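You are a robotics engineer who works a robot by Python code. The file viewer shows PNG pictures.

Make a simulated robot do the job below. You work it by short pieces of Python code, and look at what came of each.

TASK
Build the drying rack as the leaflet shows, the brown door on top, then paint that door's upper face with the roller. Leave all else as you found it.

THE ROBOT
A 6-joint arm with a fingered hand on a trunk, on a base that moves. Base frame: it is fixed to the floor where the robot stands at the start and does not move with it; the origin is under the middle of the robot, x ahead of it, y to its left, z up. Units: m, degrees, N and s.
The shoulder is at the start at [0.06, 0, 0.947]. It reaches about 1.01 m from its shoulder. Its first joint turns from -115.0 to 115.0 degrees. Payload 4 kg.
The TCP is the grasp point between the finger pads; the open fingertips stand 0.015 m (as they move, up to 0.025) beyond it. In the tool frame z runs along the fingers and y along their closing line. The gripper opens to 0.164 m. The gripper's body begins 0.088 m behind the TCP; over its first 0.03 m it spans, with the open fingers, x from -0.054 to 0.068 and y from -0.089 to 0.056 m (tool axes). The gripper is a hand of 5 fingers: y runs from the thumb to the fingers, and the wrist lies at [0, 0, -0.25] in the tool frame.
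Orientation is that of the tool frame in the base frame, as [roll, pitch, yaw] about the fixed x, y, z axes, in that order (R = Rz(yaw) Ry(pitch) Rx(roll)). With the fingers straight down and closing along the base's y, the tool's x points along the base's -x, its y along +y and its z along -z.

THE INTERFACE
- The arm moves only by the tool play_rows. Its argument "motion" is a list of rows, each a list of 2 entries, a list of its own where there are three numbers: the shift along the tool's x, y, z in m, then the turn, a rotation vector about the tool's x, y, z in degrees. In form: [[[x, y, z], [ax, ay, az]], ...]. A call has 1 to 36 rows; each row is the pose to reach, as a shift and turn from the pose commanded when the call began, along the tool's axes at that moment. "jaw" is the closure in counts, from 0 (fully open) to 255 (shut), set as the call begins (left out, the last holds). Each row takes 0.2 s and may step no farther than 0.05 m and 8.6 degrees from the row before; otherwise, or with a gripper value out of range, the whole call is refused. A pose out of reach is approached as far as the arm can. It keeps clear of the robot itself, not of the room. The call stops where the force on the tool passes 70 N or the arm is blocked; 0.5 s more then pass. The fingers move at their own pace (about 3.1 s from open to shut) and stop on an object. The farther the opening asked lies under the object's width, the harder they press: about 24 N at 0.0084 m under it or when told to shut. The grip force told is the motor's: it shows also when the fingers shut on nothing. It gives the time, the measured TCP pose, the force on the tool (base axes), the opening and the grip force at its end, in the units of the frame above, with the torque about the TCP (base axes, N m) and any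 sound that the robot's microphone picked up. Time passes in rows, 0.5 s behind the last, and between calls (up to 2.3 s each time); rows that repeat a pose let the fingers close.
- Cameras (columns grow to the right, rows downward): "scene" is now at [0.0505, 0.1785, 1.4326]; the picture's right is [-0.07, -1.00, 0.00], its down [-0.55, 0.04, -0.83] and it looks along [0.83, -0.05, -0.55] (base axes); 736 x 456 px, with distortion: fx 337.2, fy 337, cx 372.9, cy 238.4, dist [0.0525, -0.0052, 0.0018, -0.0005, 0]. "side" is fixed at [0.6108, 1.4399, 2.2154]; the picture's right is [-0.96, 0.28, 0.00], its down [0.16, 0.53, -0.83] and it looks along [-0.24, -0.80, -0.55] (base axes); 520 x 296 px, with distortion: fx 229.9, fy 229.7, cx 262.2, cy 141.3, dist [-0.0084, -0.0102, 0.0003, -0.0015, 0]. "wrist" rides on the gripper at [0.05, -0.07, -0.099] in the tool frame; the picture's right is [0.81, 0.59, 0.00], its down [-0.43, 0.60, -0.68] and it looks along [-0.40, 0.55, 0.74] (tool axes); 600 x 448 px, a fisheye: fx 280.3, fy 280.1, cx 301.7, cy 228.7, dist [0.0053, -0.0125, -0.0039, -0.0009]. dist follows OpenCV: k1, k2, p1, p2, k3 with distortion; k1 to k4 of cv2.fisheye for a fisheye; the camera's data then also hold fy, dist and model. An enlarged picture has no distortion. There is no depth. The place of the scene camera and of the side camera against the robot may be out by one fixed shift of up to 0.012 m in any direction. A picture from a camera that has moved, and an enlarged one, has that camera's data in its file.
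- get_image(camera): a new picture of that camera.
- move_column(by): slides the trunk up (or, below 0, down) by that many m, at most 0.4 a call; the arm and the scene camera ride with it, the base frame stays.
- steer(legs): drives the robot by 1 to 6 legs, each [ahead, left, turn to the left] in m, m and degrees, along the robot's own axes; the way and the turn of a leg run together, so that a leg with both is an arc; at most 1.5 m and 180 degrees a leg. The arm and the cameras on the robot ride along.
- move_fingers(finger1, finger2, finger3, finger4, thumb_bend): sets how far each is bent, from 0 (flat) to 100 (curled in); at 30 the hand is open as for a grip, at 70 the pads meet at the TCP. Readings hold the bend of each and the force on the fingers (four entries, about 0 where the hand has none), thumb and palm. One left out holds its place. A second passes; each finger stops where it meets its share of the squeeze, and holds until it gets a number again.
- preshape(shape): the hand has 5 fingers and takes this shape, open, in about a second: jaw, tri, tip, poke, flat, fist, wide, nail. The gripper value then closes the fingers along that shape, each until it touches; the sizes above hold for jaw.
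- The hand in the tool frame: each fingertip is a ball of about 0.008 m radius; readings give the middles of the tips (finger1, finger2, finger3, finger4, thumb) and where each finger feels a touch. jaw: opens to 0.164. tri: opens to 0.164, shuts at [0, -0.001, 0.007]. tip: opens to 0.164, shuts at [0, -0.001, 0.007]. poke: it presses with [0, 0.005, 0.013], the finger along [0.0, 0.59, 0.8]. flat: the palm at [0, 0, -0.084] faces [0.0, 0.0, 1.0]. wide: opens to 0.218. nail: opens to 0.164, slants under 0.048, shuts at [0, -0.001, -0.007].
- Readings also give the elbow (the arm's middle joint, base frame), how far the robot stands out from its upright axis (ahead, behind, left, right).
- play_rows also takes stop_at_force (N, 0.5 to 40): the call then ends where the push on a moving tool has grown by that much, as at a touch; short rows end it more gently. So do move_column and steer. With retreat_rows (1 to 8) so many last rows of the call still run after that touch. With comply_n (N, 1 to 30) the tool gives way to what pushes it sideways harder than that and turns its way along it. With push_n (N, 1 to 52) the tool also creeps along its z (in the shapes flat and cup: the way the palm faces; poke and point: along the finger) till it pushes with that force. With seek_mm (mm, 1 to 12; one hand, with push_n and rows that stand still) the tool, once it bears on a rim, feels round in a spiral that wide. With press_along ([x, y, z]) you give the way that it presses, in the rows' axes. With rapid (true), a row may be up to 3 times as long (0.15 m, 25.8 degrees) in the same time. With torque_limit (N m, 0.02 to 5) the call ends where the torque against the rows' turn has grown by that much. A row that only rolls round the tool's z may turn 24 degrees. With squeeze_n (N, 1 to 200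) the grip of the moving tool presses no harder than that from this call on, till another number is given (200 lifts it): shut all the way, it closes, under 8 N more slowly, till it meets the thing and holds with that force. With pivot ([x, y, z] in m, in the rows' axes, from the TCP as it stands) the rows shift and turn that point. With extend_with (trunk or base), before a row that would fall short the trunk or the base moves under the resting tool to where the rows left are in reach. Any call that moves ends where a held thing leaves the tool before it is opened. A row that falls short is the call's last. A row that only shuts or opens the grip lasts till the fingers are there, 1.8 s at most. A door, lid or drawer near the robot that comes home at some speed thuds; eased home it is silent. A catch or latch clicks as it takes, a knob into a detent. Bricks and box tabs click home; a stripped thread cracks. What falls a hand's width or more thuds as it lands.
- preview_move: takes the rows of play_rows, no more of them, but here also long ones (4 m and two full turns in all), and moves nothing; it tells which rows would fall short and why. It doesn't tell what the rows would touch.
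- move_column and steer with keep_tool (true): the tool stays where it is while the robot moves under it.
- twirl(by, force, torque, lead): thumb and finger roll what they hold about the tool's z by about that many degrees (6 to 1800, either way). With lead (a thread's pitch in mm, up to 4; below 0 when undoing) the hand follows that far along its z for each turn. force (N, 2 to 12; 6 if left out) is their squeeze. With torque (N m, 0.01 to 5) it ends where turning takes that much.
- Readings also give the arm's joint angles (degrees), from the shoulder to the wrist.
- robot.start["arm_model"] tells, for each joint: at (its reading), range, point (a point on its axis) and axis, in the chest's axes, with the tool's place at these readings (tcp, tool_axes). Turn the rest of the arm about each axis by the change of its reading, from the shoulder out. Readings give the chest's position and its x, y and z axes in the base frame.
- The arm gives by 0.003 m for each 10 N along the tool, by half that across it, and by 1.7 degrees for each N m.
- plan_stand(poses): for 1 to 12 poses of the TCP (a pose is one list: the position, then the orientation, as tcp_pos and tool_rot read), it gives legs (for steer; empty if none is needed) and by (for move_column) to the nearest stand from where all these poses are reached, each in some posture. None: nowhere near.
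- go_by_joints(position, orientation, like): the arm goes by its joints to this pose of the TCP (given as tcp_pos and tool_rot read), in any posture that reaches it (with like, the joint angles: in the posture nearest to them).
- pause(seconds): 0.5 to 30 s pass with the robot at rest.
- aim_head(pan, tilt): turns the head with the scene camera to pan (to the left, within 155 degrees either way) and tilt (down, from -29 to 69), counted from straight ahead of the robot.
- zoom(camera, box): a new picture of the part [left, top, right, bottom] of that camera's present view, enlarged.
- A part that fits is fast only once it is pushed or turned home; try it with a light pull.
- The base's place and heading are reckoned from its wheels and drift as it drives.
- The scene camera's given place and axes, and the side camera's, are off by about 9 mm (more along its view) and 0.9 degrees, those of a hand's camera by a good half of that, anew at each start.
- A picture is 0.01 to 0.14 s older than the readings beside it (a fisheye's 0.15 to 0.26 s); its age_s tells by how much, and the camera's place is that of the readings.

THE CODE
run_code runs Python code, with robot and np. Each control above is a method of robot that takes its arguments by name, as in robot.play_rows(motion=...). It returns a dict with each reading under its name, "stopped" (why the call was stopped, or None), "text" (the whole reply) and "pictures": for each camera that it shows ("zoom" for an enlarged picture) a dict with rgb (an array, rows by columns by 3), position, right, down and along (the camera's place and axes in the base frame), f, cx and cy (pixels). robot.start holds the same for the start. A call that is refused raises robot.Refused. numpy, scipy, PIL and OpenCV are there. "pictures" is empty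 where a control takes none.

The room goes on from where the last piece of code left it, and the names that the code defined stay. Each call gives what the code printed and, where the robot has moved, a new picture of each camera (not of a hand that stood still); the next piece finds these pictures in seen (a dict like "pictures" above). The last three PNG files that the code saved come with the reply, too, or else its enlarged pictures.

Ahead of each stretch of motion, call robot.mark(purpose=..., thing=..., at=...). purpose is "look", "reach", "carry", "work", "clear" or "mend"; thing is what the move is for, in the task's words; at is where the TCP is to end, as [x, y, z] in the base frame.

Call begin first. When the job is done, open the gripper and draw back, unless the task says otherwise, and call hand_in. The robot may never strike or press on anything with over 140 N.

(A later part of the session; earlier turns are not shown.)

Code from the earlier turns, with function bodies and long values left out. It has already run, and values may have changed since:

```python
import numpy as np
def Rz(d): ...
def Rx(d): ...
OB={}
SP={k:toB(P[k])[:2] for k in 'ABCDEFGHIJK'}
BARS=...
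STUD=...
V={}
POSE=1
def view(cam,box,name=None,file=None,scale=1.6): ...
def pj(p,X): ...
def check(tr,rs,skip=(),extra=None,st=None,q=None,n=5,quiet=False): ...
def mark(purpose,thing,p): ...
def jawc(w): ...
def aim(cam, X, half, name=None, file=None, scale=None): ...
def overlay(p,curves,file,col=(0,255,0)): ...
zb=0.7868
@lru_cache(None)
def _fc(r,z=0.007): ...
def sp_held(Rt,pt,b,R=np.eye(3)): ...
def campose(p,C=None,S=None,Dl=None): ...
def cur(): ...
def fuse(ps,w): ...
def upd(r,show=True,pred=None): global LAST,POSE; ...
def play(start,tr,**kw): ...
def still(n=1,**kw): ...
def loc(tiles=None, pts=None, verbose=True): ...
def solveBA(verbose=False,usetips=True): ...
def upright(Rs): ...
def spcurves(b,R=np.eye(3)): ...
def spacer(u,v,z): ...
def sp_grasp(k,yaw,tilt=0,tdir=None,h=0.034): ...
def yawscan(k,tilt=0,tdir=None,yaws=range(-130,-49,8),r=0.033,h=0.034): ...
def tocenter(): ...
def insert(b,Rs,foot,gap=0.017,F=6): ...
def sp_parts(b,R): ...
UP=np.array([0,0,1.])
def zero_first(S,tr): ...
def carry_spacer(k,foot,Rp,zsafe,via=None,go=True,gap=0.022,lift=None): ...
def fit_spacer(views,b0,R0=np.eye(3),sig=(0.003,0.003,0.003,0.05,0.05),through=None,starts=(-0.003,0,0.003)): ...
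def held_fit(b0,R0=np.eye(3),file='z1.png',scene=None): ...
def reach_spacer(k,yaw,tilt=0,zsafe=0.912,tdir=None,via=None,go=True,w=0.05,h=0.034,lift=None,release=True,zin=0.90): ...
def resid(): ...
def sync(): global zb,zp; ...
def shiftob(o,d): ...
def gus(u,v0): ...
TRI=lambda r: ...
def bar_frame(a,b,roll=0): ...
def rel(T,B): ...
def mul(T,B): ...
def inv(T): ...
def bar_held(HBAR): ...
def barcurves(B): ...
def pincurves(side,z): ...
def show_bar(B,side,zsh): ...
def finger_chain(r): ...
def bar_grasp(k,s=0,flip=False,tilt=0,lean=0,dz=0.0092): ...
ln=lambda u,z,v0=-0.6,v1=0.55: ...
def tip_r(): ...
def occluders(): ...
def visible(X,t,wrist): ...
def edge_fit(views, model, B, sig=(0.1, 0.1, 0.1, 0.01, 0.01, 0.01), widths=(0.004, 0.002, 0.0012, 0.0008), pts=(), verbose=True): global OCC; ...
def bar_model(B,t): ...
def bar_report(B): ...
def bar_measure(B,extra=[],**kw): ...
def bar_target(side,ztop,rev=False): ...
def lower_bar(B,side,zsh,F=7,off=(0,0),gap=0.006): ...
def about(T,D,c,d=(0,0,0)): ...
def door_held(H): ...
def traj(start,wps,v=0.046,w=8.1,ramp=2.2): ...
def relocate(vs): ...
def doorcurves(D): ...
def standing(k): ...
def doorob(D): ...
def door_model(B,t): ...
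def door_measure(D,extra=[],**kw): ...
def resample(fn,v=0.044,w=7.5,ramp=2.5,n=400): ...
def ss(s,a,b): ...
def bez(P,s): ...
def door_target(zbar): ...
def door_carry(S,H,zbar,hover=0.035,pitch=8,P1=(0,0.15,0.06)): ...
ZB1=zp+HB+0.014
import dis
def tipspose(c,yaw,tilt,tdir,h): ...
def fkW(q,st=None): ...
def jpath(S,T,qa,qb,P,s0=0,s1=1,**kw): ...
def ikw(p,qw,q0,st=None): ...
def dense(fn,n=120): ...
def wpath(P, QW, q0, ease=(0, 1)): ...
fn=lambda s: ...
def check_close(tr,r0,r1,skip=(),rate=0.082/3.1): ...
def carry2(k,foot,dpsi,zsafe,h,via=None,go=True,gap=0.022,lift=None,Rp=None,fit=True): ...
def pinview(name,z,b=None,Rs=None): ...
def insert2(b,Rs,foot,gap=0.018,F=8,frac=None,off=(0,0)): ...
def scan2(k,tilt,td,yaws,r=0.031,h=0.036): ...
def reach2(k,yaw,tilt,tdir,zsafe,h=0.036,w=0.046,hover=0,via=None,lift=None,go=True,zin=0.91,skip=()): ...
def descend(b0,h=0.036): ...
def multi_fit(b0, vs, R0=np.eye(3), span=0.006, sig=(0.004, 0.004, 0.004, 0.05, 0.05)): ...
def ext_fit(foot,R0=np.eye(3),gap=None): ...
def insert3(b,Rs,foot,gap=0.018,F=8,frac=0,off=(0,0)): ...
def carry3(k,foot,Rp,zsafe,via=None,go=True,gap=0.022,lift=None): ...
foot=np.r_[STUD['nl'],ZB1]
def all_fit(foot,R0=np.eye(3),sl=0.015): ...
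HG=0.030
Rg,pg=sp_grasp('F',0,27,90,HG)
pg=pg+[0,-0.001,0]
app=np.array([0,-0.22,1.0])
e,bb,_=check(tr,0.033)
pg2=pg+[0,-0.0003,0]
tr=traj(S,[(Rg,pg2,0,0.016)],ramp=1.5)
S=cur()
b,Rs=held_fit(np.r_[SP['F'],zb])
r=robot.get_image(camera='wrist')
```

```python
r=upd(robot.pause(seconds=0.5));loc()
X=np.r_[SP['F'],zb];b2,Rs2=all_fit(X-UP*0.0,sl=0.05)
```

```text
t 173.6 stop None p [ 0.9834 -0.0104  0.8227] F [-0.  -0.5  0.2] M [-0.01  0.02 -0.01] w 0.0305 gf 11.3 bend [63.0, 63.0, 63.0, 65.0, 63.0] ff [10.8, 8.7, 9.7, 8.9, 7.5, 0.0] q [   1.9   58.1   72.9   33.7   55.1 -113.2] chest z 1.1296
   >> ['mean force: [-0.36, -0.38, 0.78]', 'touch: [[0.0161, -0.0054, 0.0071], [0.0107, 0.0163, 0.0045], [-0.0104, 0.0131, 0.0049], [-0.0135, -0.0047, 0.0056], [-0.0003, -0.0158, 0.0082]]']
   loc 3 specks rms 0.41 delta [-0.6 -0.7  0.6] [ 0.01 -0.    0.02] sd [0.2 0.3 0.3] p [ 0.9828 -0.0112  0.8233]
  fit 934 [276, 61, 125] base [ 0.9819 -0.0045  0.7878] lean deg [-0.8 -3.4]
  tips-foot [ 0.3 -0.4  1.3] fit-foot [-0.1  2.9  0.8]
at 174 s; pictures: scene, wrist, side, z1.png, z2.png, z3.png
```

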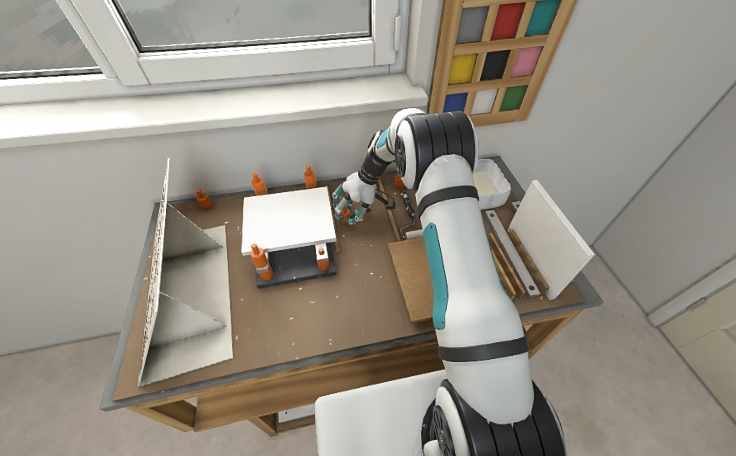

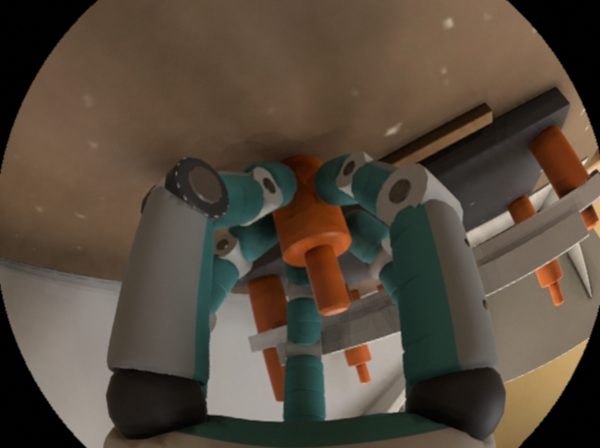

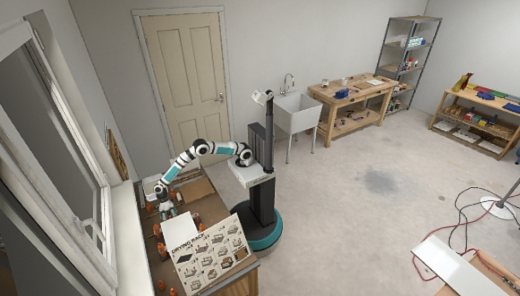

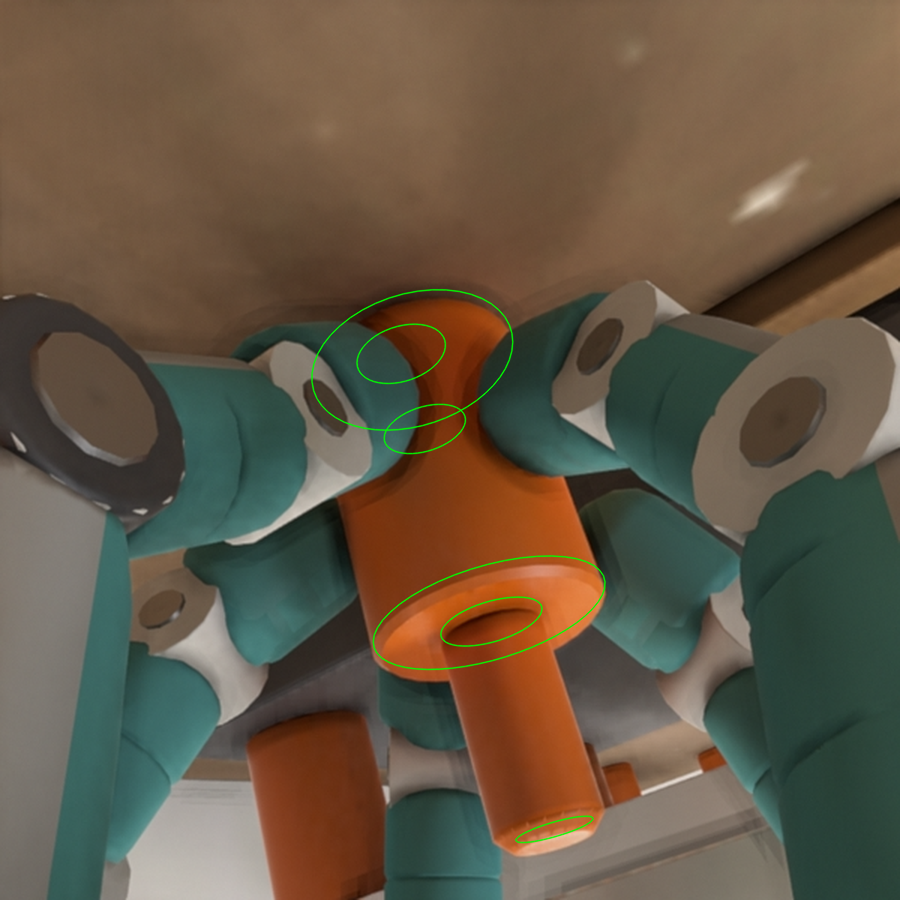

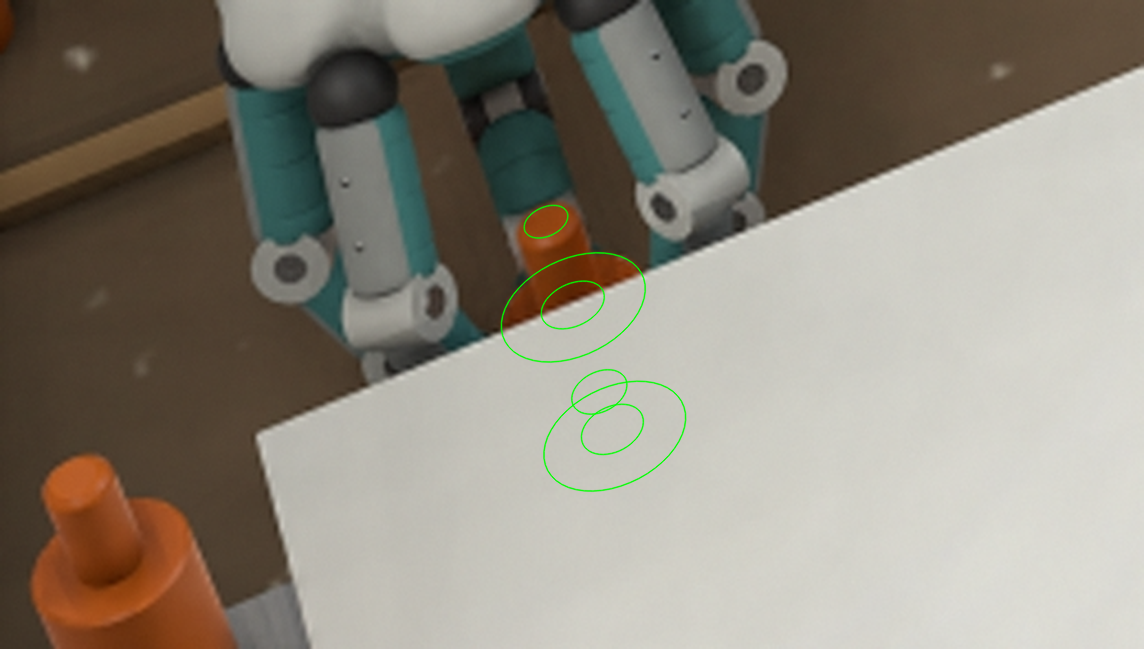

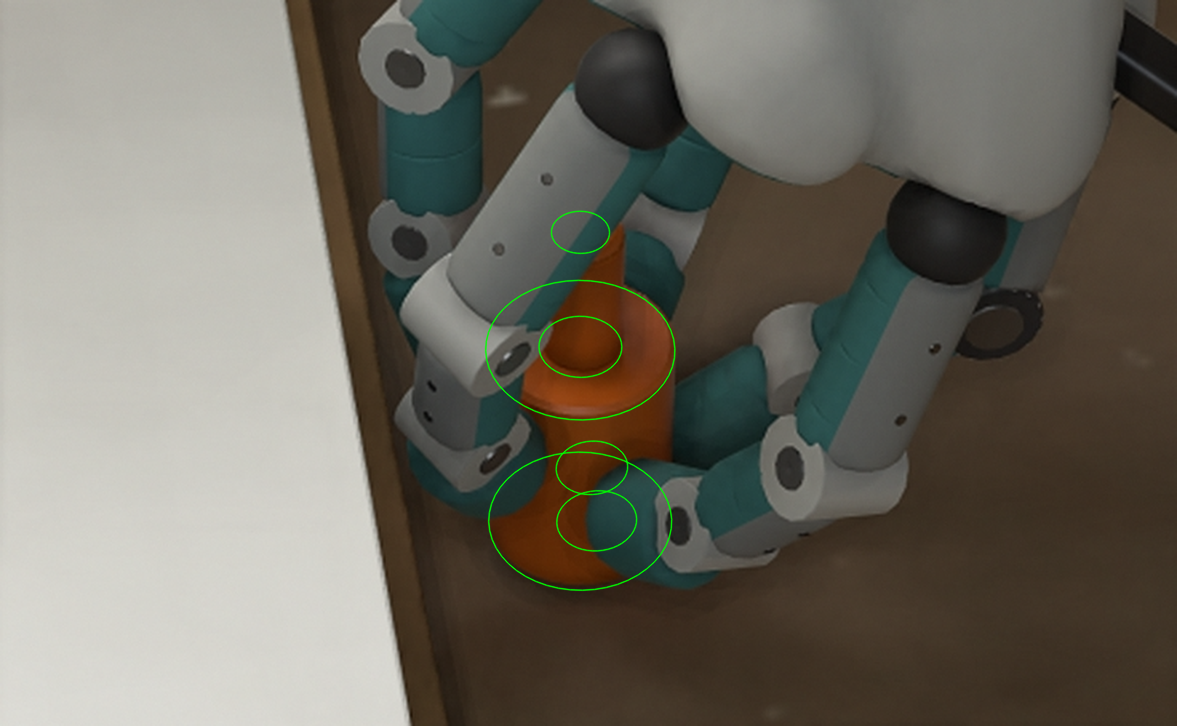

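```python
def carry4(k,b,Rs,foot,dpsi,lift,zsafe,via=None,go=True,gap=0.023,extra_right=None):
    S=cur();ob=OB.pop(k);hb=(b-S[1])@S[0];ex=sp_held(*S,b)
    Rp=Rz(dpsi)@(np.eye(3) if extra_right is None else extra_right)@upright(Rs)@S[0];hov=np.array(foot)+UP*gap-Rp@hb
    w=[(None,lift,0.025)]+(via or [])+[(Rp,np.r_[hov[:2],max(zsafe-0.01,hov[2]+0.01)],0.04),(Rp,hov,0,0.03)]
    t=traj(S,w);e,bb,_=check(t[1:],0.024,extra=ex,skip=('bench',))
    if not go or e>0.5 or bb[0][0]<0.003: OB[k]=ob;print('NOT MOVED');return
    SP.pop(k);mark('carry','spacer',hov-UP*gap)
    r=play(S,t);loc();return not r['stopped']
foot=np.r_[STUD['nr'],ZB1];S=cur()
if carry4('F',b2,Rs2,foot,-35,S[1]+app*0.10,0.935,via=[(None,[0.86,0.0,0.935],0.05)],extra_right=Rx(-1.5)):
    b2,Rs2=all_fit(foot,sl=0.05)
```

```text
12 rows; ik err 0.0 qmin [ -13.   21.   74.   31.   27. -113.] qmax [  4.  55. 120.  38.  62. -73.] dq 10.0 
   [(0.0085, 'nr1', 'held', 11), (0.0169, 'door1', 'f2', 0), (0.0229, 'br1', 'held', 11), (0.0434, 'stick1', 'held', 0), (0.0533, 'plate', 'held', 0)]
t 176.6 stop None p [0.8188 0.0746 0.9228] F [ 0.7 -0.3 -1. ] M [-0.01  0.02  0.01] w 0.0308 gf 11.8 bend [64.0, 63.0, 63.0, 65.0, 63.0] ff [12.1, 9.2, 11.4, 9.6, 7.7, 0.0] q [-12.7  20.7 120.4  35.8  27.3 -72.7] chest z 1.1303
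   read-pred [-1.2  1.4  1.4] [ 0.15 -0.03  0.07]
   >> ['touch: [[0.0156, -0.0045, 0.0066], [0.0106, 0.0162, 0.0042], [-0.0103, 0.0138, 0.0051], [-0.0139, -0.0049, 0.0054], [-0.0003, -0.0158, 0.0066]]']
   off target [-0.4  1.   0.3]
   loc 6 specks rms 0.45 delta [-1.1 -0.7  2.3] [0.04 0.01 0.49] sd [0.3 0.3 0.2] p [0.8177 0.0739 0.9251]
  fit 543 [140, 50, 88] base [0.8184 0.0787 0.8879] lean deg [ 0.8 -0. ]
  tips-foot [-0.6 -0.2 26.3] fit-foot [-1.3  1.8 24. ]
at 177 s; pictures: scene, wrist, side, z1.png, z2.png, z3.png
```

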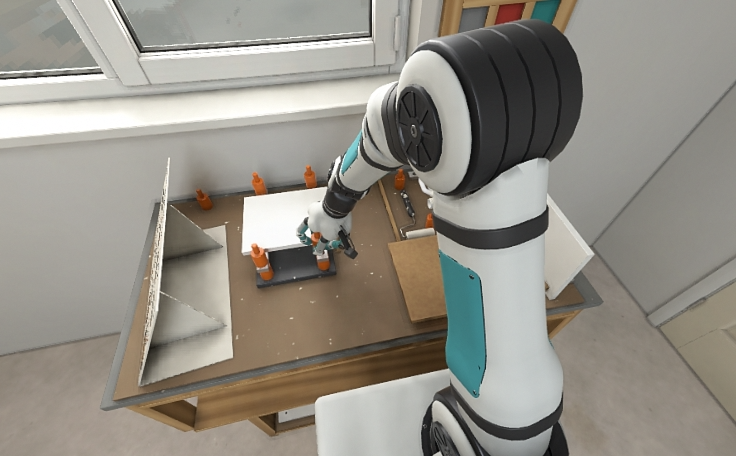

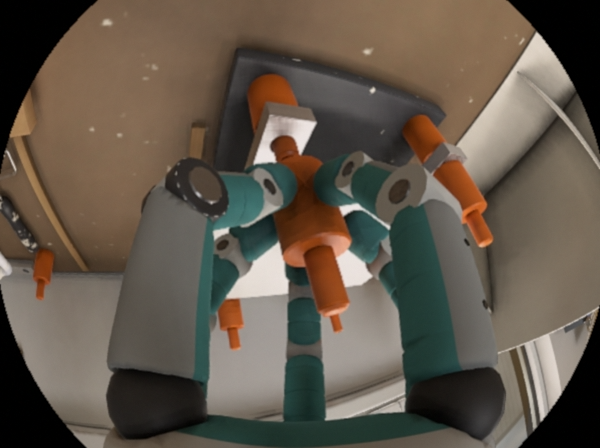

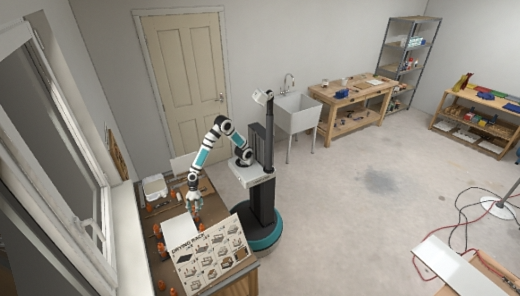

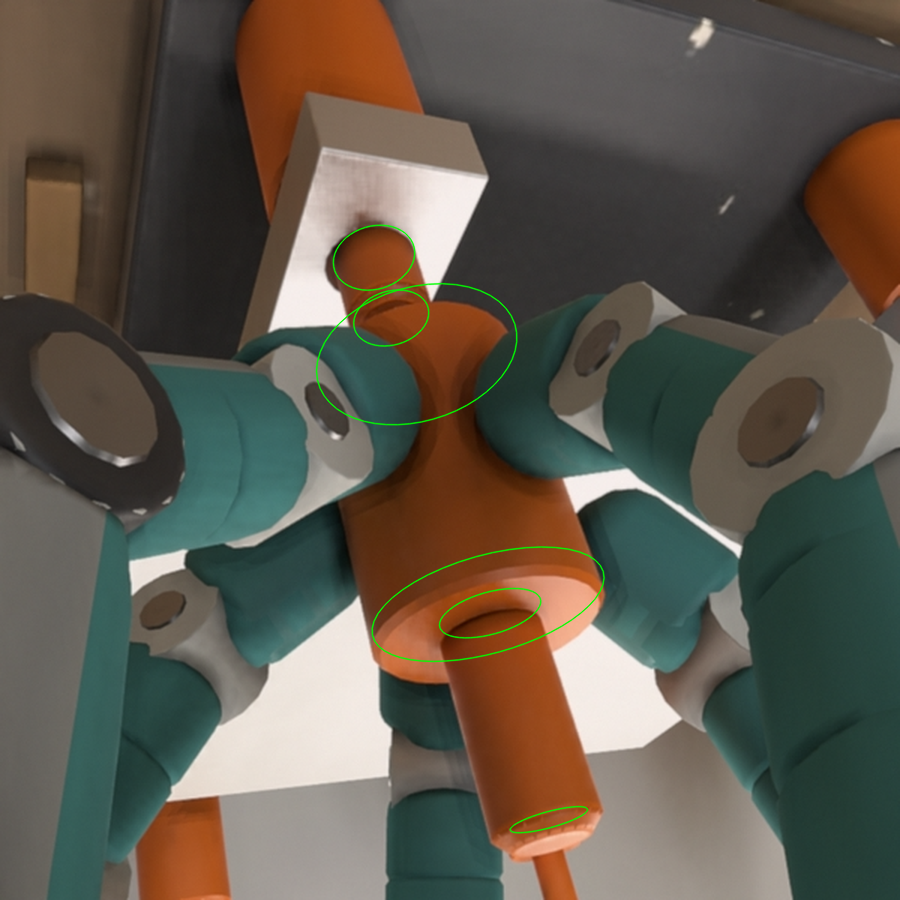

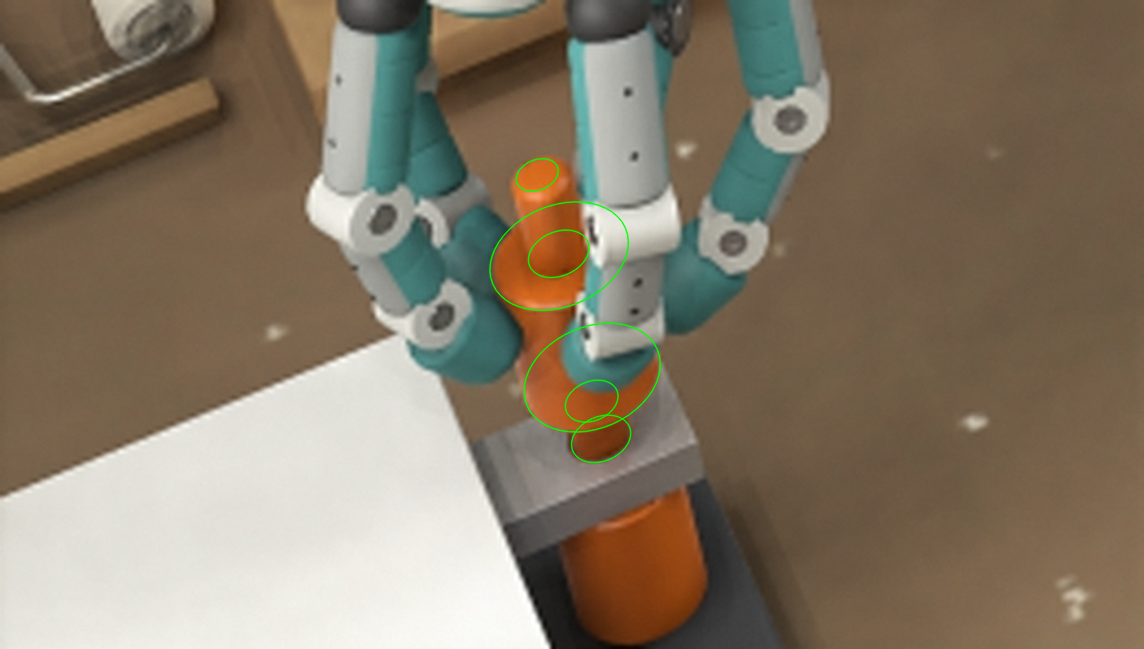

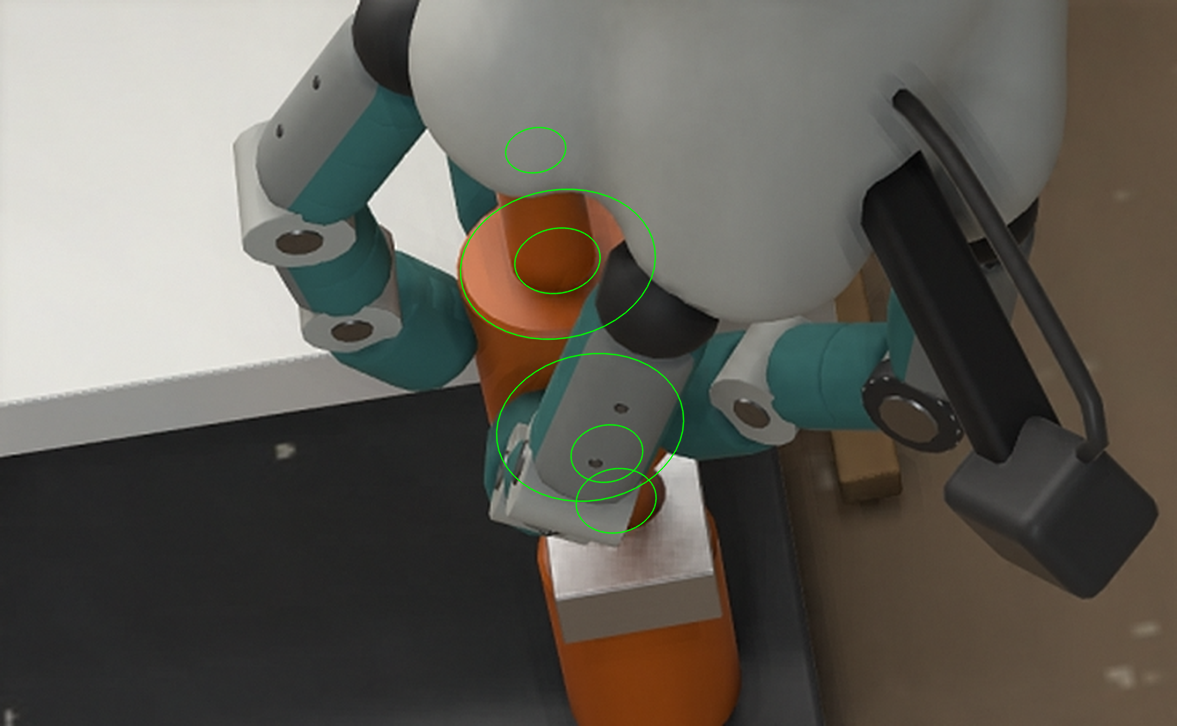

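```python
mark('carry','spacer',cur()[1]+[0.001,-0.002,-0.024])
insert3(b2,np.eye(3),foot,F=7)
pinview('nr',ZB1,foot,np.eye(3))
OB['nr2']=spacer(*STUD['nr'],ZB1)
```

```text
t 179.1 stop stopped in row 10: the force on the tool changed by as much as was asked; the commanded pose now lies on the row's line, as far along as the tool got p [0.8199 0.0723 0.8997] F [-2.5 -0.3  1.9] M [0.03 0.   0.01] w 0.0308 gf 12.4 bend [64.0, 63.0, 63.0, 64.0, 63.0] ff [13.1, 10.1, 11.5, 9.3, 7.6, 0.0] q [-12.2  23.8 120.2  39.6  25.3 -77.5] chest z 1.1302
   >> ['touch: [[0.0138, -0.0054, 0.0066], [0.0096, 0.0164, 0.0042], [-0.0097, 0.0134, 0.0056], [-0.0146, -0.003, 0.0068], [-0.0001, -0.0159, 0.007]]', "stopped in row 10: the force on the tool changed by as much as was asked; the commanded pose now lies on the row's line, as far along as the tool got"]
   off target [0.9 0.2 2.6]
   loc 6 specks rms 0.46 delta [-1.2 -0.1  0.6] [ 0.01  0.01 -0.01] sd [0.2 0.2 0.2] p [0.8186 0.0722 0.9003]
   above seat mm [-0.3  0.1 -0.8]
at 179 s; pictures: scene, wrist, side, z2.png, z3.png, z1.png
```

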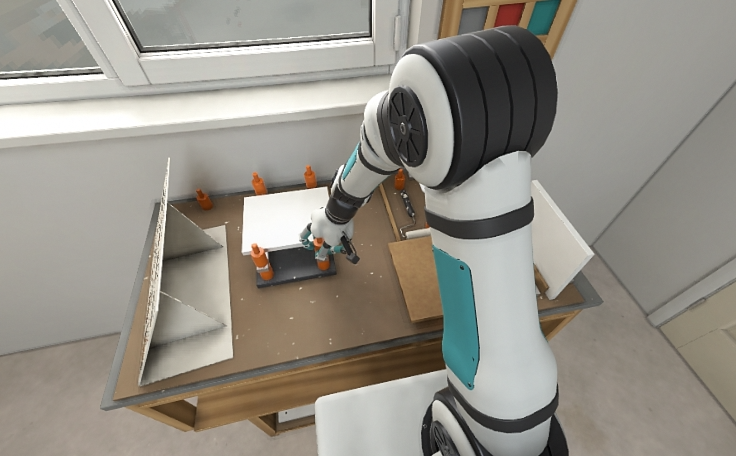

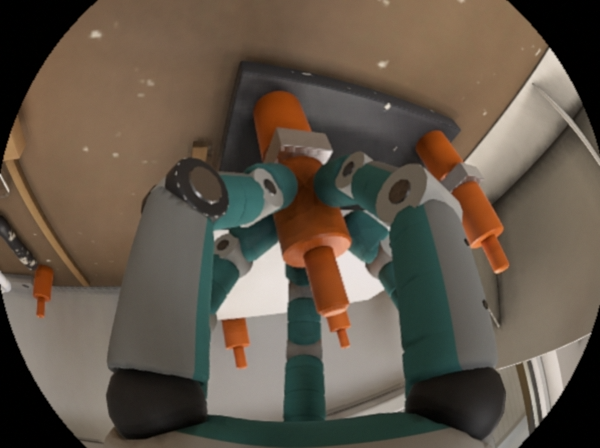

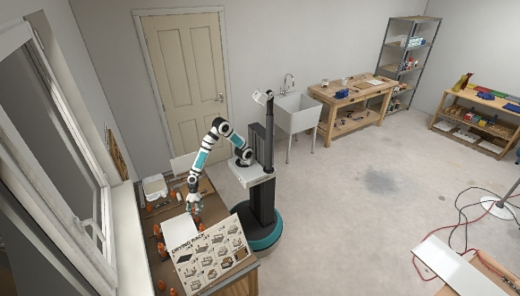

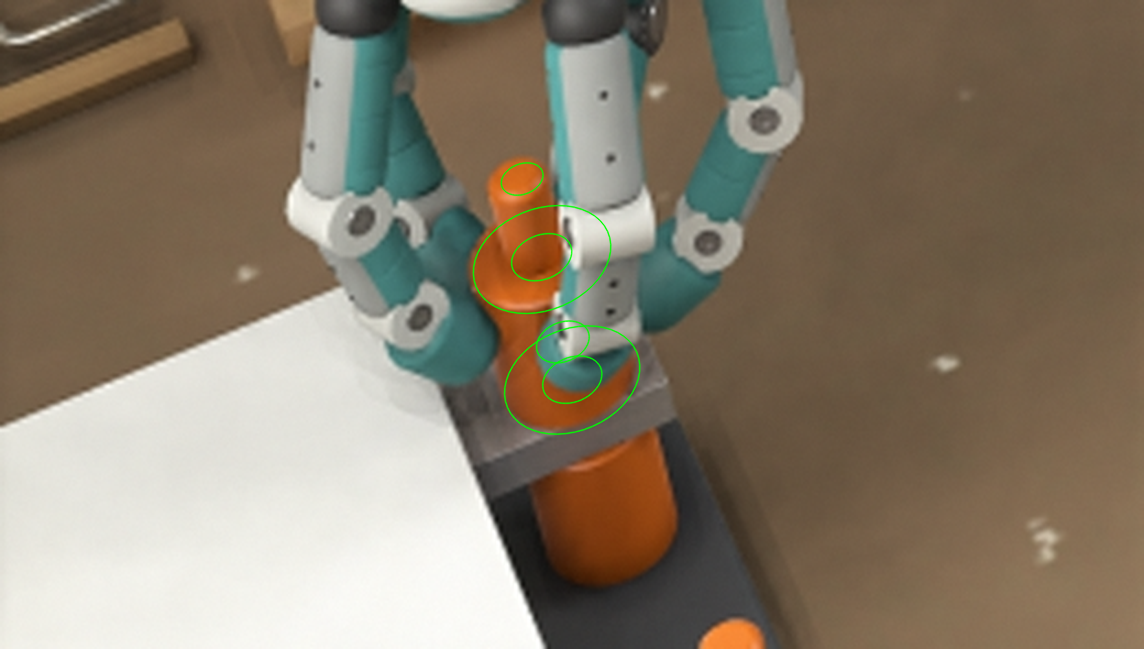

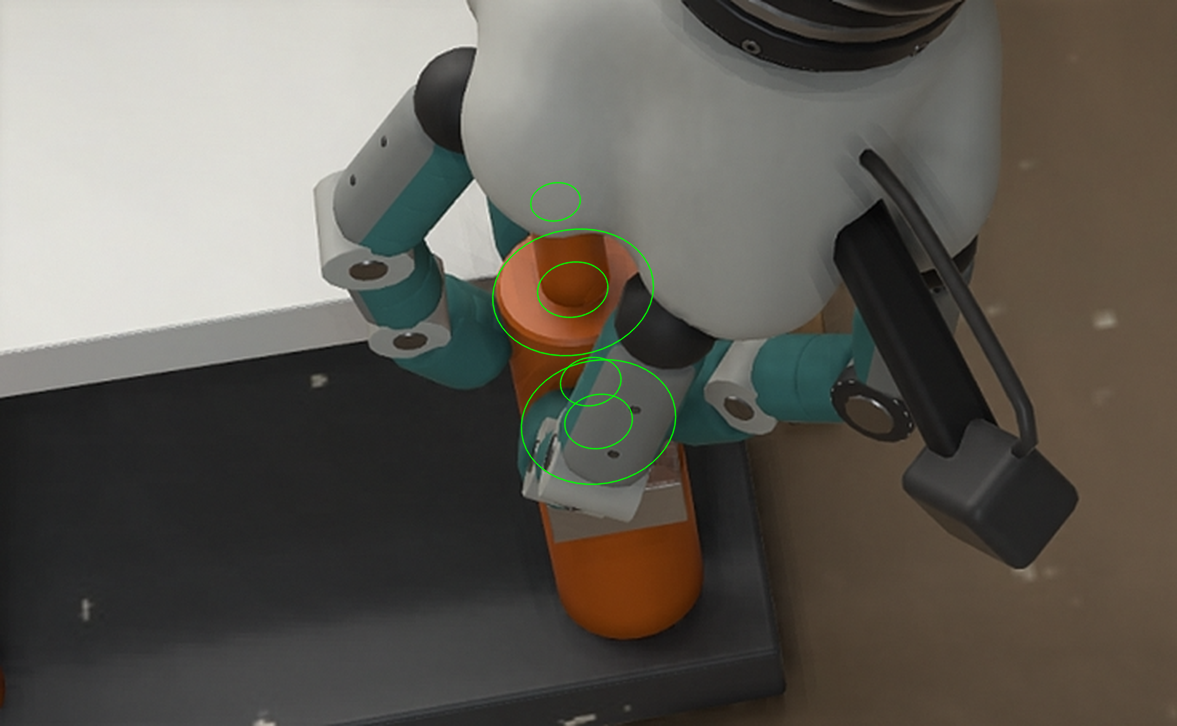

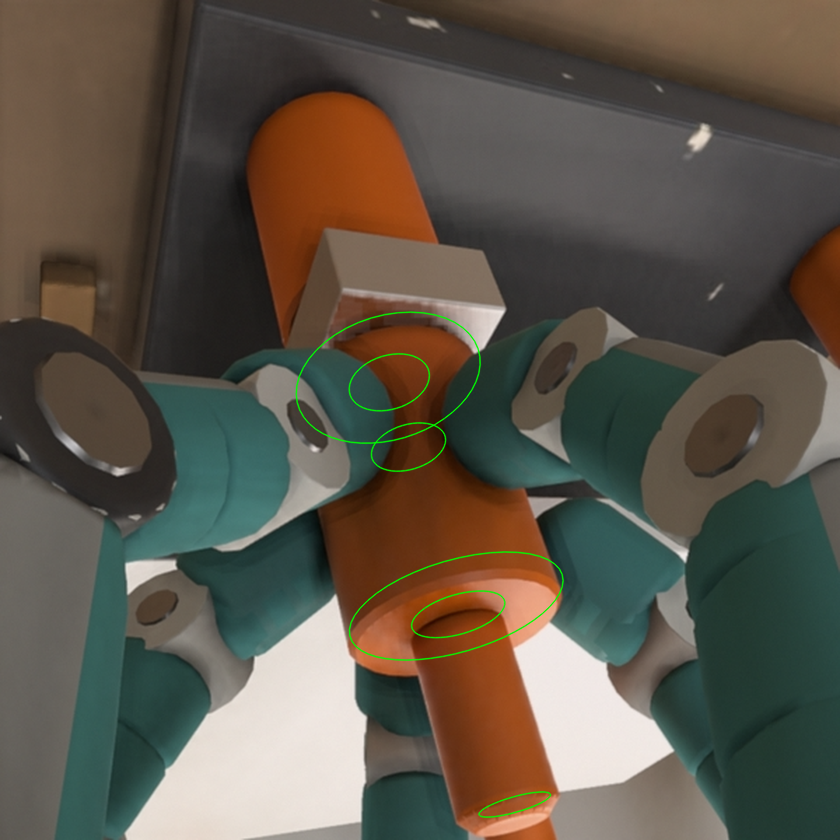

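```python
p=aim('scene',np.array([0.78,-0.44,0.80]),0.26,'hs');overlay(p,[],'z1.png')
p2=aim('side',np.array([0.78,-0.42,0.80]),0.26,'hd');overlay(p2,[],'z2.png')
print(BARS);print(OB['hold1'],OB['hold2'],OB['d2'],OB['tray'],OB['brown'],OB['roller'],OB['b4'])
```

```text
{'b0': (array([0.6394, 0.2804, 0.8008]), array([0.8985, 0.2861, 0.8008])), 'b2': (array([ 1.1424, -0.0465,  0.8117]), array([1.146 , 0.2133, 0.8009])), 'b3': (array([ 1.128 , -0.5329,  0.8008]), array([ 1.1383, -0.2733,  0.8008])), 'b4': (array([ 0.6315, -0.3652,  0.8008]), array([ 0.8915, -0.3607,  0.8008])), 'b5': (array([ 0.6439, -0.4473,  0.8008]), array([ 0.9044, -0.4545,  0.8008])), 'b6': (array([ 0.6635, -0.5516,  0.8008]), array([ 0.9232, -0.5512,  0.8008]))}
('b', array([ 0.7275, -0.4013,  0.804 ]), array([[1., 0., 0.],
       [0., 1., 0.],
       [0., 0., 1.]]), array([0.1025, 0.0225, 0.0171])) ('b', array([ 0.7275, -0.4913,  0.804 ]), array([[1., 0., 0.],
       [0., 1., 0.],
       [0., 0., 1.]]), array([0.1025, 0.0225, 0.0171])) ('b', array([ 0.7293, -0.4911,  0.8864]), array([[-1.    , -0.    ,  0.0052],
       [-0.0052, -0.    , -1.    ],
       [-0.    , -1.    ,  0.    ]]), array([0.1194, 0.0996, 0.0075])) ('u', [('b', array([ 1.0215, -0.4168,  0.8265]), array([[1., 0., 0.],
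       [0., 1., 0.],
       [0., 0., 1.]]), array([0.0865, 0.115 , 0.0396])), ('b', array([ 1.015 , -0.2858,  0.819 ]), array([[1., 0., 0.],
       [0., 1., 0.],
       [0., 0., 1.]]), array([0.075 , 0.021 , 0.0321]))]) ('b', array([ 0.7272, -0.209 ,  0.8131]), array([[1., 0., 0.],
       [0., 1., 0.],
       [0., 0., 1.]]), array([0.1187, 0.0998, 0.009 ])) ('u', [('b', array([ 1.01  , -0.2153,  0.7985]), array([[1., 0., 0.],
       [0., 1., 0.],
       [0., 0., 1.]]), array([0.06  , 0.0115, 0.0116])), ('b', array([ 0.875 , -0.2118,  0.804 ]), array([[1., 0., 0.],
       [0., 1., 0.],
       [0., 0., 1.]]), array([0.016 , 0.043 , 0.0171]))]) ('b', array([ 0.7615, -0.3629,  0.7938]), array([[ 0.9999, -0.0172, -0.    ],
       [ 0.0172,  0.9999, -0.    ],
       [ 0.    ,  0.    ,  1.    ]]), array([0.15  , 0.0145, 0.007 ]))
at 179 s; pictures: z1.png, z2.png
```

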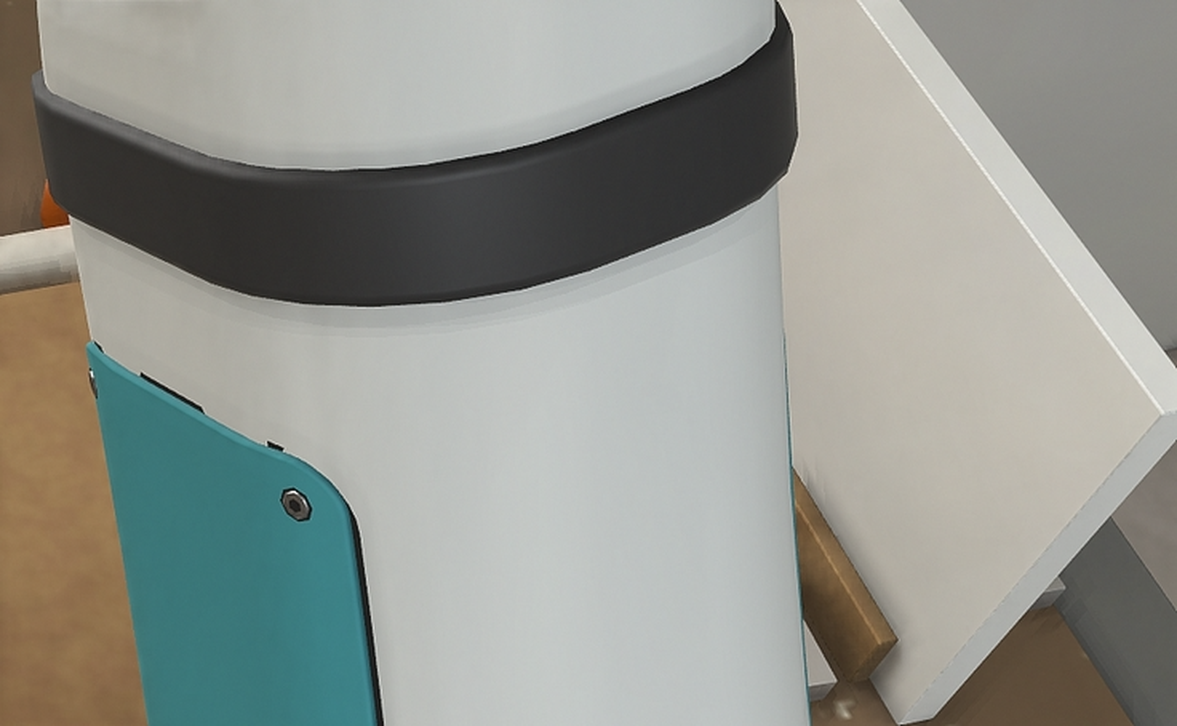

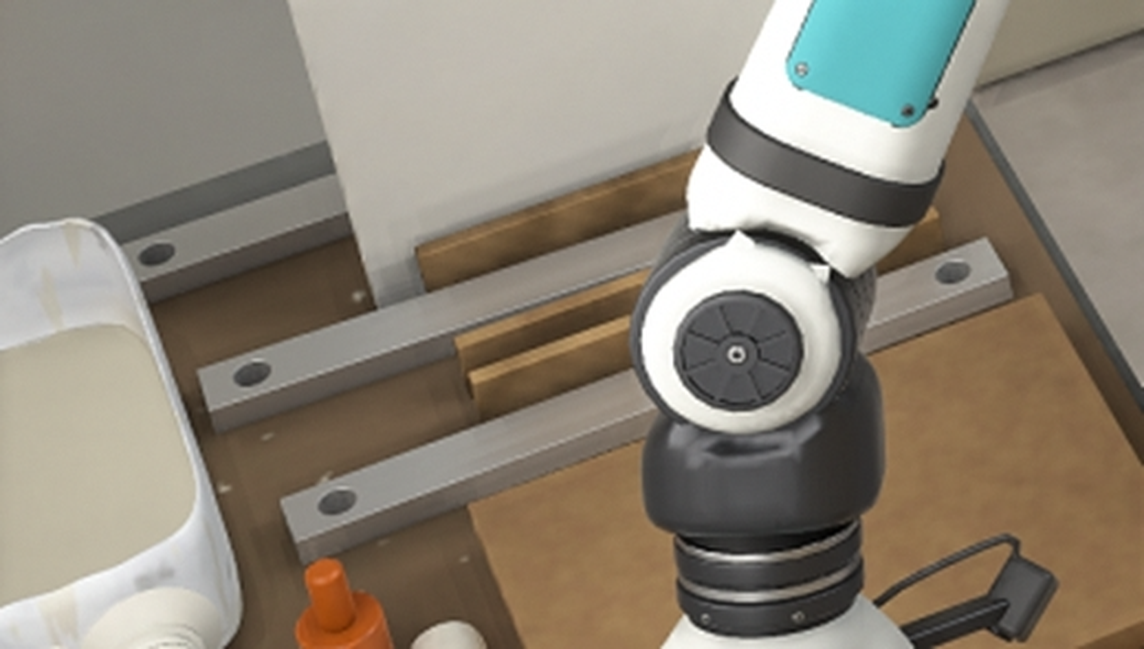

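```python
X=np.array([0.85,-0.40,0.80])
for k,p in V.items():
    try:
        uv=pj(p,X);h,w=p['rgb'].shape[:2]
        if 0<uv[0]<w*p['scale'] and 0<uv[1]<h*p['scale'] and np.dot(X-campose(p)[1],campose(p)[0][:,2])>0: print(k,p['cam'],p['stand'],p['pose'],round(p['f']),uv.round(0))
    except Exception as e: pass
print(POSE)
dis.dis(finger_chain)
```

```text
s_brown scene 0 0 1829 [859.  91.]
s_doorsb scene 0 0 1924 [111. 124.]
s_doorst scene 0 0 1920 [155. 622.]
d_doors side 0 0 1355 [353. 447.]
d_robot side 0 0 421 [194. 293.]
s_tray scene 0 0 2018 [744. 655.]
d_tray side 0 0 1348 [873. 251.]
d_all side 0 0 454 [499. 142.]
w0 wrist 0 0 520 [247. 450.]
w5_3 wrist 1 5 140 [315. 642.]
w5_4 wrist 1 5 140 [315. 642.]
w7_3 wrist 1 7 280 [177. 594.]
w9_3 wrist 1 9 280 [ 47. 531.]
w10_3 wrist 1 10 280 [ 42. 540.]
w28_3 wrist 1 28 280 [753. 585.]
w29_3 wrist 1 29 280 [761. 617.]
w30_3 wrist 1 30 280 [772. 613.]
w31_3 wrist 1 31 280 [771. 619.]
s_b scene 2 33 1146 [409. 375.]
w_a wrist 2 33 280 [452. 294.]
w_b wrist 2 33 348 [662. 857.]
hs scene 2 60 1490 [438. 249.]
hd side 2 60 2182 [417. 407.]
60
  3           RESUME                   0

  4           LOAD_GLOBAL              1 (round + NULL)
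              LOAD_GLOBAL              3 (float + NULL)
              LOAD_FAST                0 (r)
              CALL                     1
              LOAD_CONST               1 (3)
              CALL                     2
              STORE_FAST               0 (r)
              LOAD_GLOBAL              5 (list + NULL)
              LOAD_GLOBAL              7 (_fc + NULL)
              LOAD_FAST_LOAD_FAST      0 (r, r)
              LOAD_CONST               2 (0.09)
              COMPARE_OP              58 (bool(<=))
              POP_JUMP_IF_FALSE        2 (to L1)
              LOAD_CONST               3 (0.007)
              JUMP_FORWARD            20 (to L2)
      L1:     LOAD_GLOBAL              1 (round + NULL)
              LOAD_CONST               3 (0.007)
              LOAD_FAST                0 (r)
              LOAD_CONST               2 (0.09)
              BINARY_OP               10 (-)
              LOAD_CONST               4 (0.62)
              BINARY_OP                5 (*)
              BINARY_OP               10 (-)
              LOAD_CONST               5 (4)
              CALL                     2
      L2:     CALL                     2
              CALL                     1
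              STORE_FAST_LOAD_FAST    17 (c, c)
              LOAD_CONST               1 (3)
              BINARY_SUBSCR
              LOAD_CONST               6 (0)
              LOAD_CONST               7 (0.001)
              BUILD_LIST               2
              BINARY_OP                0 (+)
              LOAD_FAST                1 (c)
              LOAD_CONST               1 (3)
              STORE_SUBSCR
              LOAD_FAST                1 (c)
              RETURN_VALUE
at 179 s; pictures: none, as the robot has not moved
```

```python
def boxcurves(ob):
    _,c,R,h=ob;cs=[]
    for ax in range(3):
        o=[i for i in range(3) if i!=ax]
        for s in(-1,1):
            for t in(-1,1):
                a=np.zeros(3);a[o[0]]=s*h[o[0]];a[o[1]]=t*h[o[1]];b=a.copy();a[ax]=-h[ax];b[ax]=h[ax];cs.append(np.linspace(a,b,10)@R.T+c)
    return cs
cs=sum([boxcurves(OB[k]) for k in['hold1','hold2','b4','b5']],[])+boxcurves(OB['tray'][1][0])
overlay(V['s_b'],[],'z1.png');overlay(V['s_b'],cs,'z2.png');overlay(V['w_a'],[],'z3.png')
for r in [0.014,0.022,0.03,0.06,0.09,0.118]: print(r,np.round(finger_chain(r),4).tolist())
dis.dis(_fc.__wrapped__)
```

```text
0.014 [[0.045, -0.0865], [0.0451, -0.033], [0.0278, -0.0037], [0.014, 0.008]]
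0.022 [[0.045, -0.0865], [0.0521, -0.0335], [0.036, -0.0035], [0.022, 0.008]]
0.03 [[0.045, -0.0865], [0.0581, -0.0346], [0.0438, -0.0038], [0.03, 0.008]]
0.06 [[0.045, -0.0865], [0.0736, -0.0413], [0.0697, -0.0075], [0.06, 0.008]]
0.09 [[0.045, -0.0865], [0.0747, -0.042], [0.0866, -0.0102], [0.09, 0.008]]
0.118 [[0.045, -0.0865], [0.082, -0.0479], [0.1056, -0.0234], [0.1177, -0.0097]]
  --           MAKE_CELL                0 (r)
               MAKE_CELL                1 (z)
               MAKE_CELL                3 (Ls)
               MAKE_CELL                4 (b)
               MAKE_CELL                5 (ch)

   2           RESUME                   0

   4           LOAD_GLOBAL              0 (np)
               LOAD_ATTR                3 (array + NULL|self)
               LOAD_CONST               1 (0.045)
               LOAD_CONST               2 (-0.0865)
               BUILD_LIST               2
               CALL                     1
               STORE_DEREF              4 (b)
               BUILD_LIST               0
               LOAD_CONST               3 ((0.0535, 0.034, 0.0175))
               LIST_EXTEND              1
               STORE_DEREF              3 (Ls)

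   5           LOAD_FAST                3 (Ls)
               LOAD_FAST                4 (b)
               BUILD_TUPLE              2
               LOAD_CONST               4 (<code object ch at 0x7f394a02ba50, file "code25", line 5>)
               MAKE_FUNCTION
               SET_FUNCTION_ATTRIBUTE   8 (closure)
               STORE_DEREF              5 (ch)

   9           LOAD_GLOBAL              5 (least_squares + NULL)
               LOAD_FAST                5 (ch)
               LOAD_FAST                0 (r)
               LOAD_FAST                1 (z)
               BUILD_TUPLE              3
               LOAD_CONST               5 (<code object <lambda> at 0x7f3948c3eb30, file "code25", line 9>)
               MAKE_FUNCTION
               SET_FUNCTION_ATTRIBUTE   8 (closure)
               LOAD_CONST               6 (0.4)
               LOAD_CONST               7 (0.6)
               BUILD_LIST               2
               LOAD_CONST               8 (-2)
               LOAD_CONST               9 (0)
               BUILD_LIST               2
               LOAD_CONST              10 (2)
               LOAD_CONST              10 (2)
               BUILD_LIST               2
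               BUILD_TUPLE              2
               LOAD_CONST              11 (('bounds',))
               CALL_KW                  3
               STORE_FAST               2 (s)
               LOAD_DEREF               5 (ch)
               PUSH_NULL
               LOAD_FAST                2 (s)
               LOAD_ATTR                6 (x)
               CALL                     1
               RETURN_VALUE

Disassembly of <code object ch at 0x7f394a02ba50, file "code25", line 5>:
  --           COPY_FREE_VARS           2

   5           RESUME                   0

   6           LOAD_FAST                0 (x)
               LOAD_CONST               1 (0)
               BINARY_SUBSCR
               LOAD_FAST                0 (x)
               LOAD_CONST               1 (0)
               BINARY_SUBSCR
               LOAD_FAST                0 (x)
               LOAD_CONST               2 (1)
               BINARY_SUBSCR
               BINARY_OP               10 (-)
               LOAD_FAST                0 (x)
               LOAD_CONST               1 (0)
               BINARY_SUBSCR
               LOAD_CONST               3 (1.7)
               LOAD_FAST                0 (x)
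               LOAD_CONST               2 (1)
               BINARY_SUBSCR
               BINARY_OP                5 (*)
               BINARY_OP               10 (-)
               BUILD_LIST               3
               STORE_FAST               1 (a)
               LOAD_DEREF               6 (b)
               BUILD_LIST               1
               STORE_FAST               2 (o)

   7           LOAD_GLOBAL              1 (zip + NULL)
               LOAD_DEREF               5 (Ls)
               LOAD_FAST                1 (a)
               CALL                     2
               GET_ITER
       L1:     FOR_ITER                90 (to L2)
               UNPACK_SEQUENCE          2
               STORE_FAST_STORE_FAST   52 (l, t)
               LOAD_FAST                2 (o)
               LOAD_ATTR                3 (append + NULL|self)
               LOAD_FAST                2 (o)
               LOAD_CONST               4 (-1)
               BINARY_SUBSCR
               LOAD_FAST                3 (l)
               LOAD_GLOBAL              4 (np)
               LOAD_ATTR                7 (array + NULL|self)
               LOAD_GLOBAL              4 (np)
               LOAD_ATTR                9 (sin + NULL|self)
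               LOAD_FAST                4 (t)
               CALL                     1
               LOAD_GLOBAL              4 (np)
               LOAD_ATTR               11 (cos + NULL|self)
               LOAD_FAST                4 (t)
               CALL                     1
               BUILD_LIST               2
               CALL                     1
               BINARY_OP                5 (*)
               BINARY_OP                0 (+)
               CALL                     1
               POP_TOP
               JUMP_BACKWARD           92 (to L1)
       L2:     END_FOR
               POP_TOP

   8           LOAD_FAST                2 (o)
               RETURN_VALUE

Disassembly of <code object <lambda> at 0x7f3948c3eb30, file "code25", line 9>:
  --           COPY_FREE_VARS           3

   9           RESUME                   0
               LOAD_DEREF               1 (ch)
               PUSH_NULL
               LOAD_FAST                0 (x)
               CALL                     1
               LOAD_CONST               1 (-1)
               BINARY_SUBSCR
               LOAD_DEREF               2 (r)
               LOAD_DEREF               3 (z)
               BUILD_LIST               2
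               BINARY_OP               10 (-)
               LOAD_CONST               2 (1000)
               BINARY_OP                5 (*)
               RETURN_VALUE
at 179 s; pictures: z1.png, z2.png, z3.png
```

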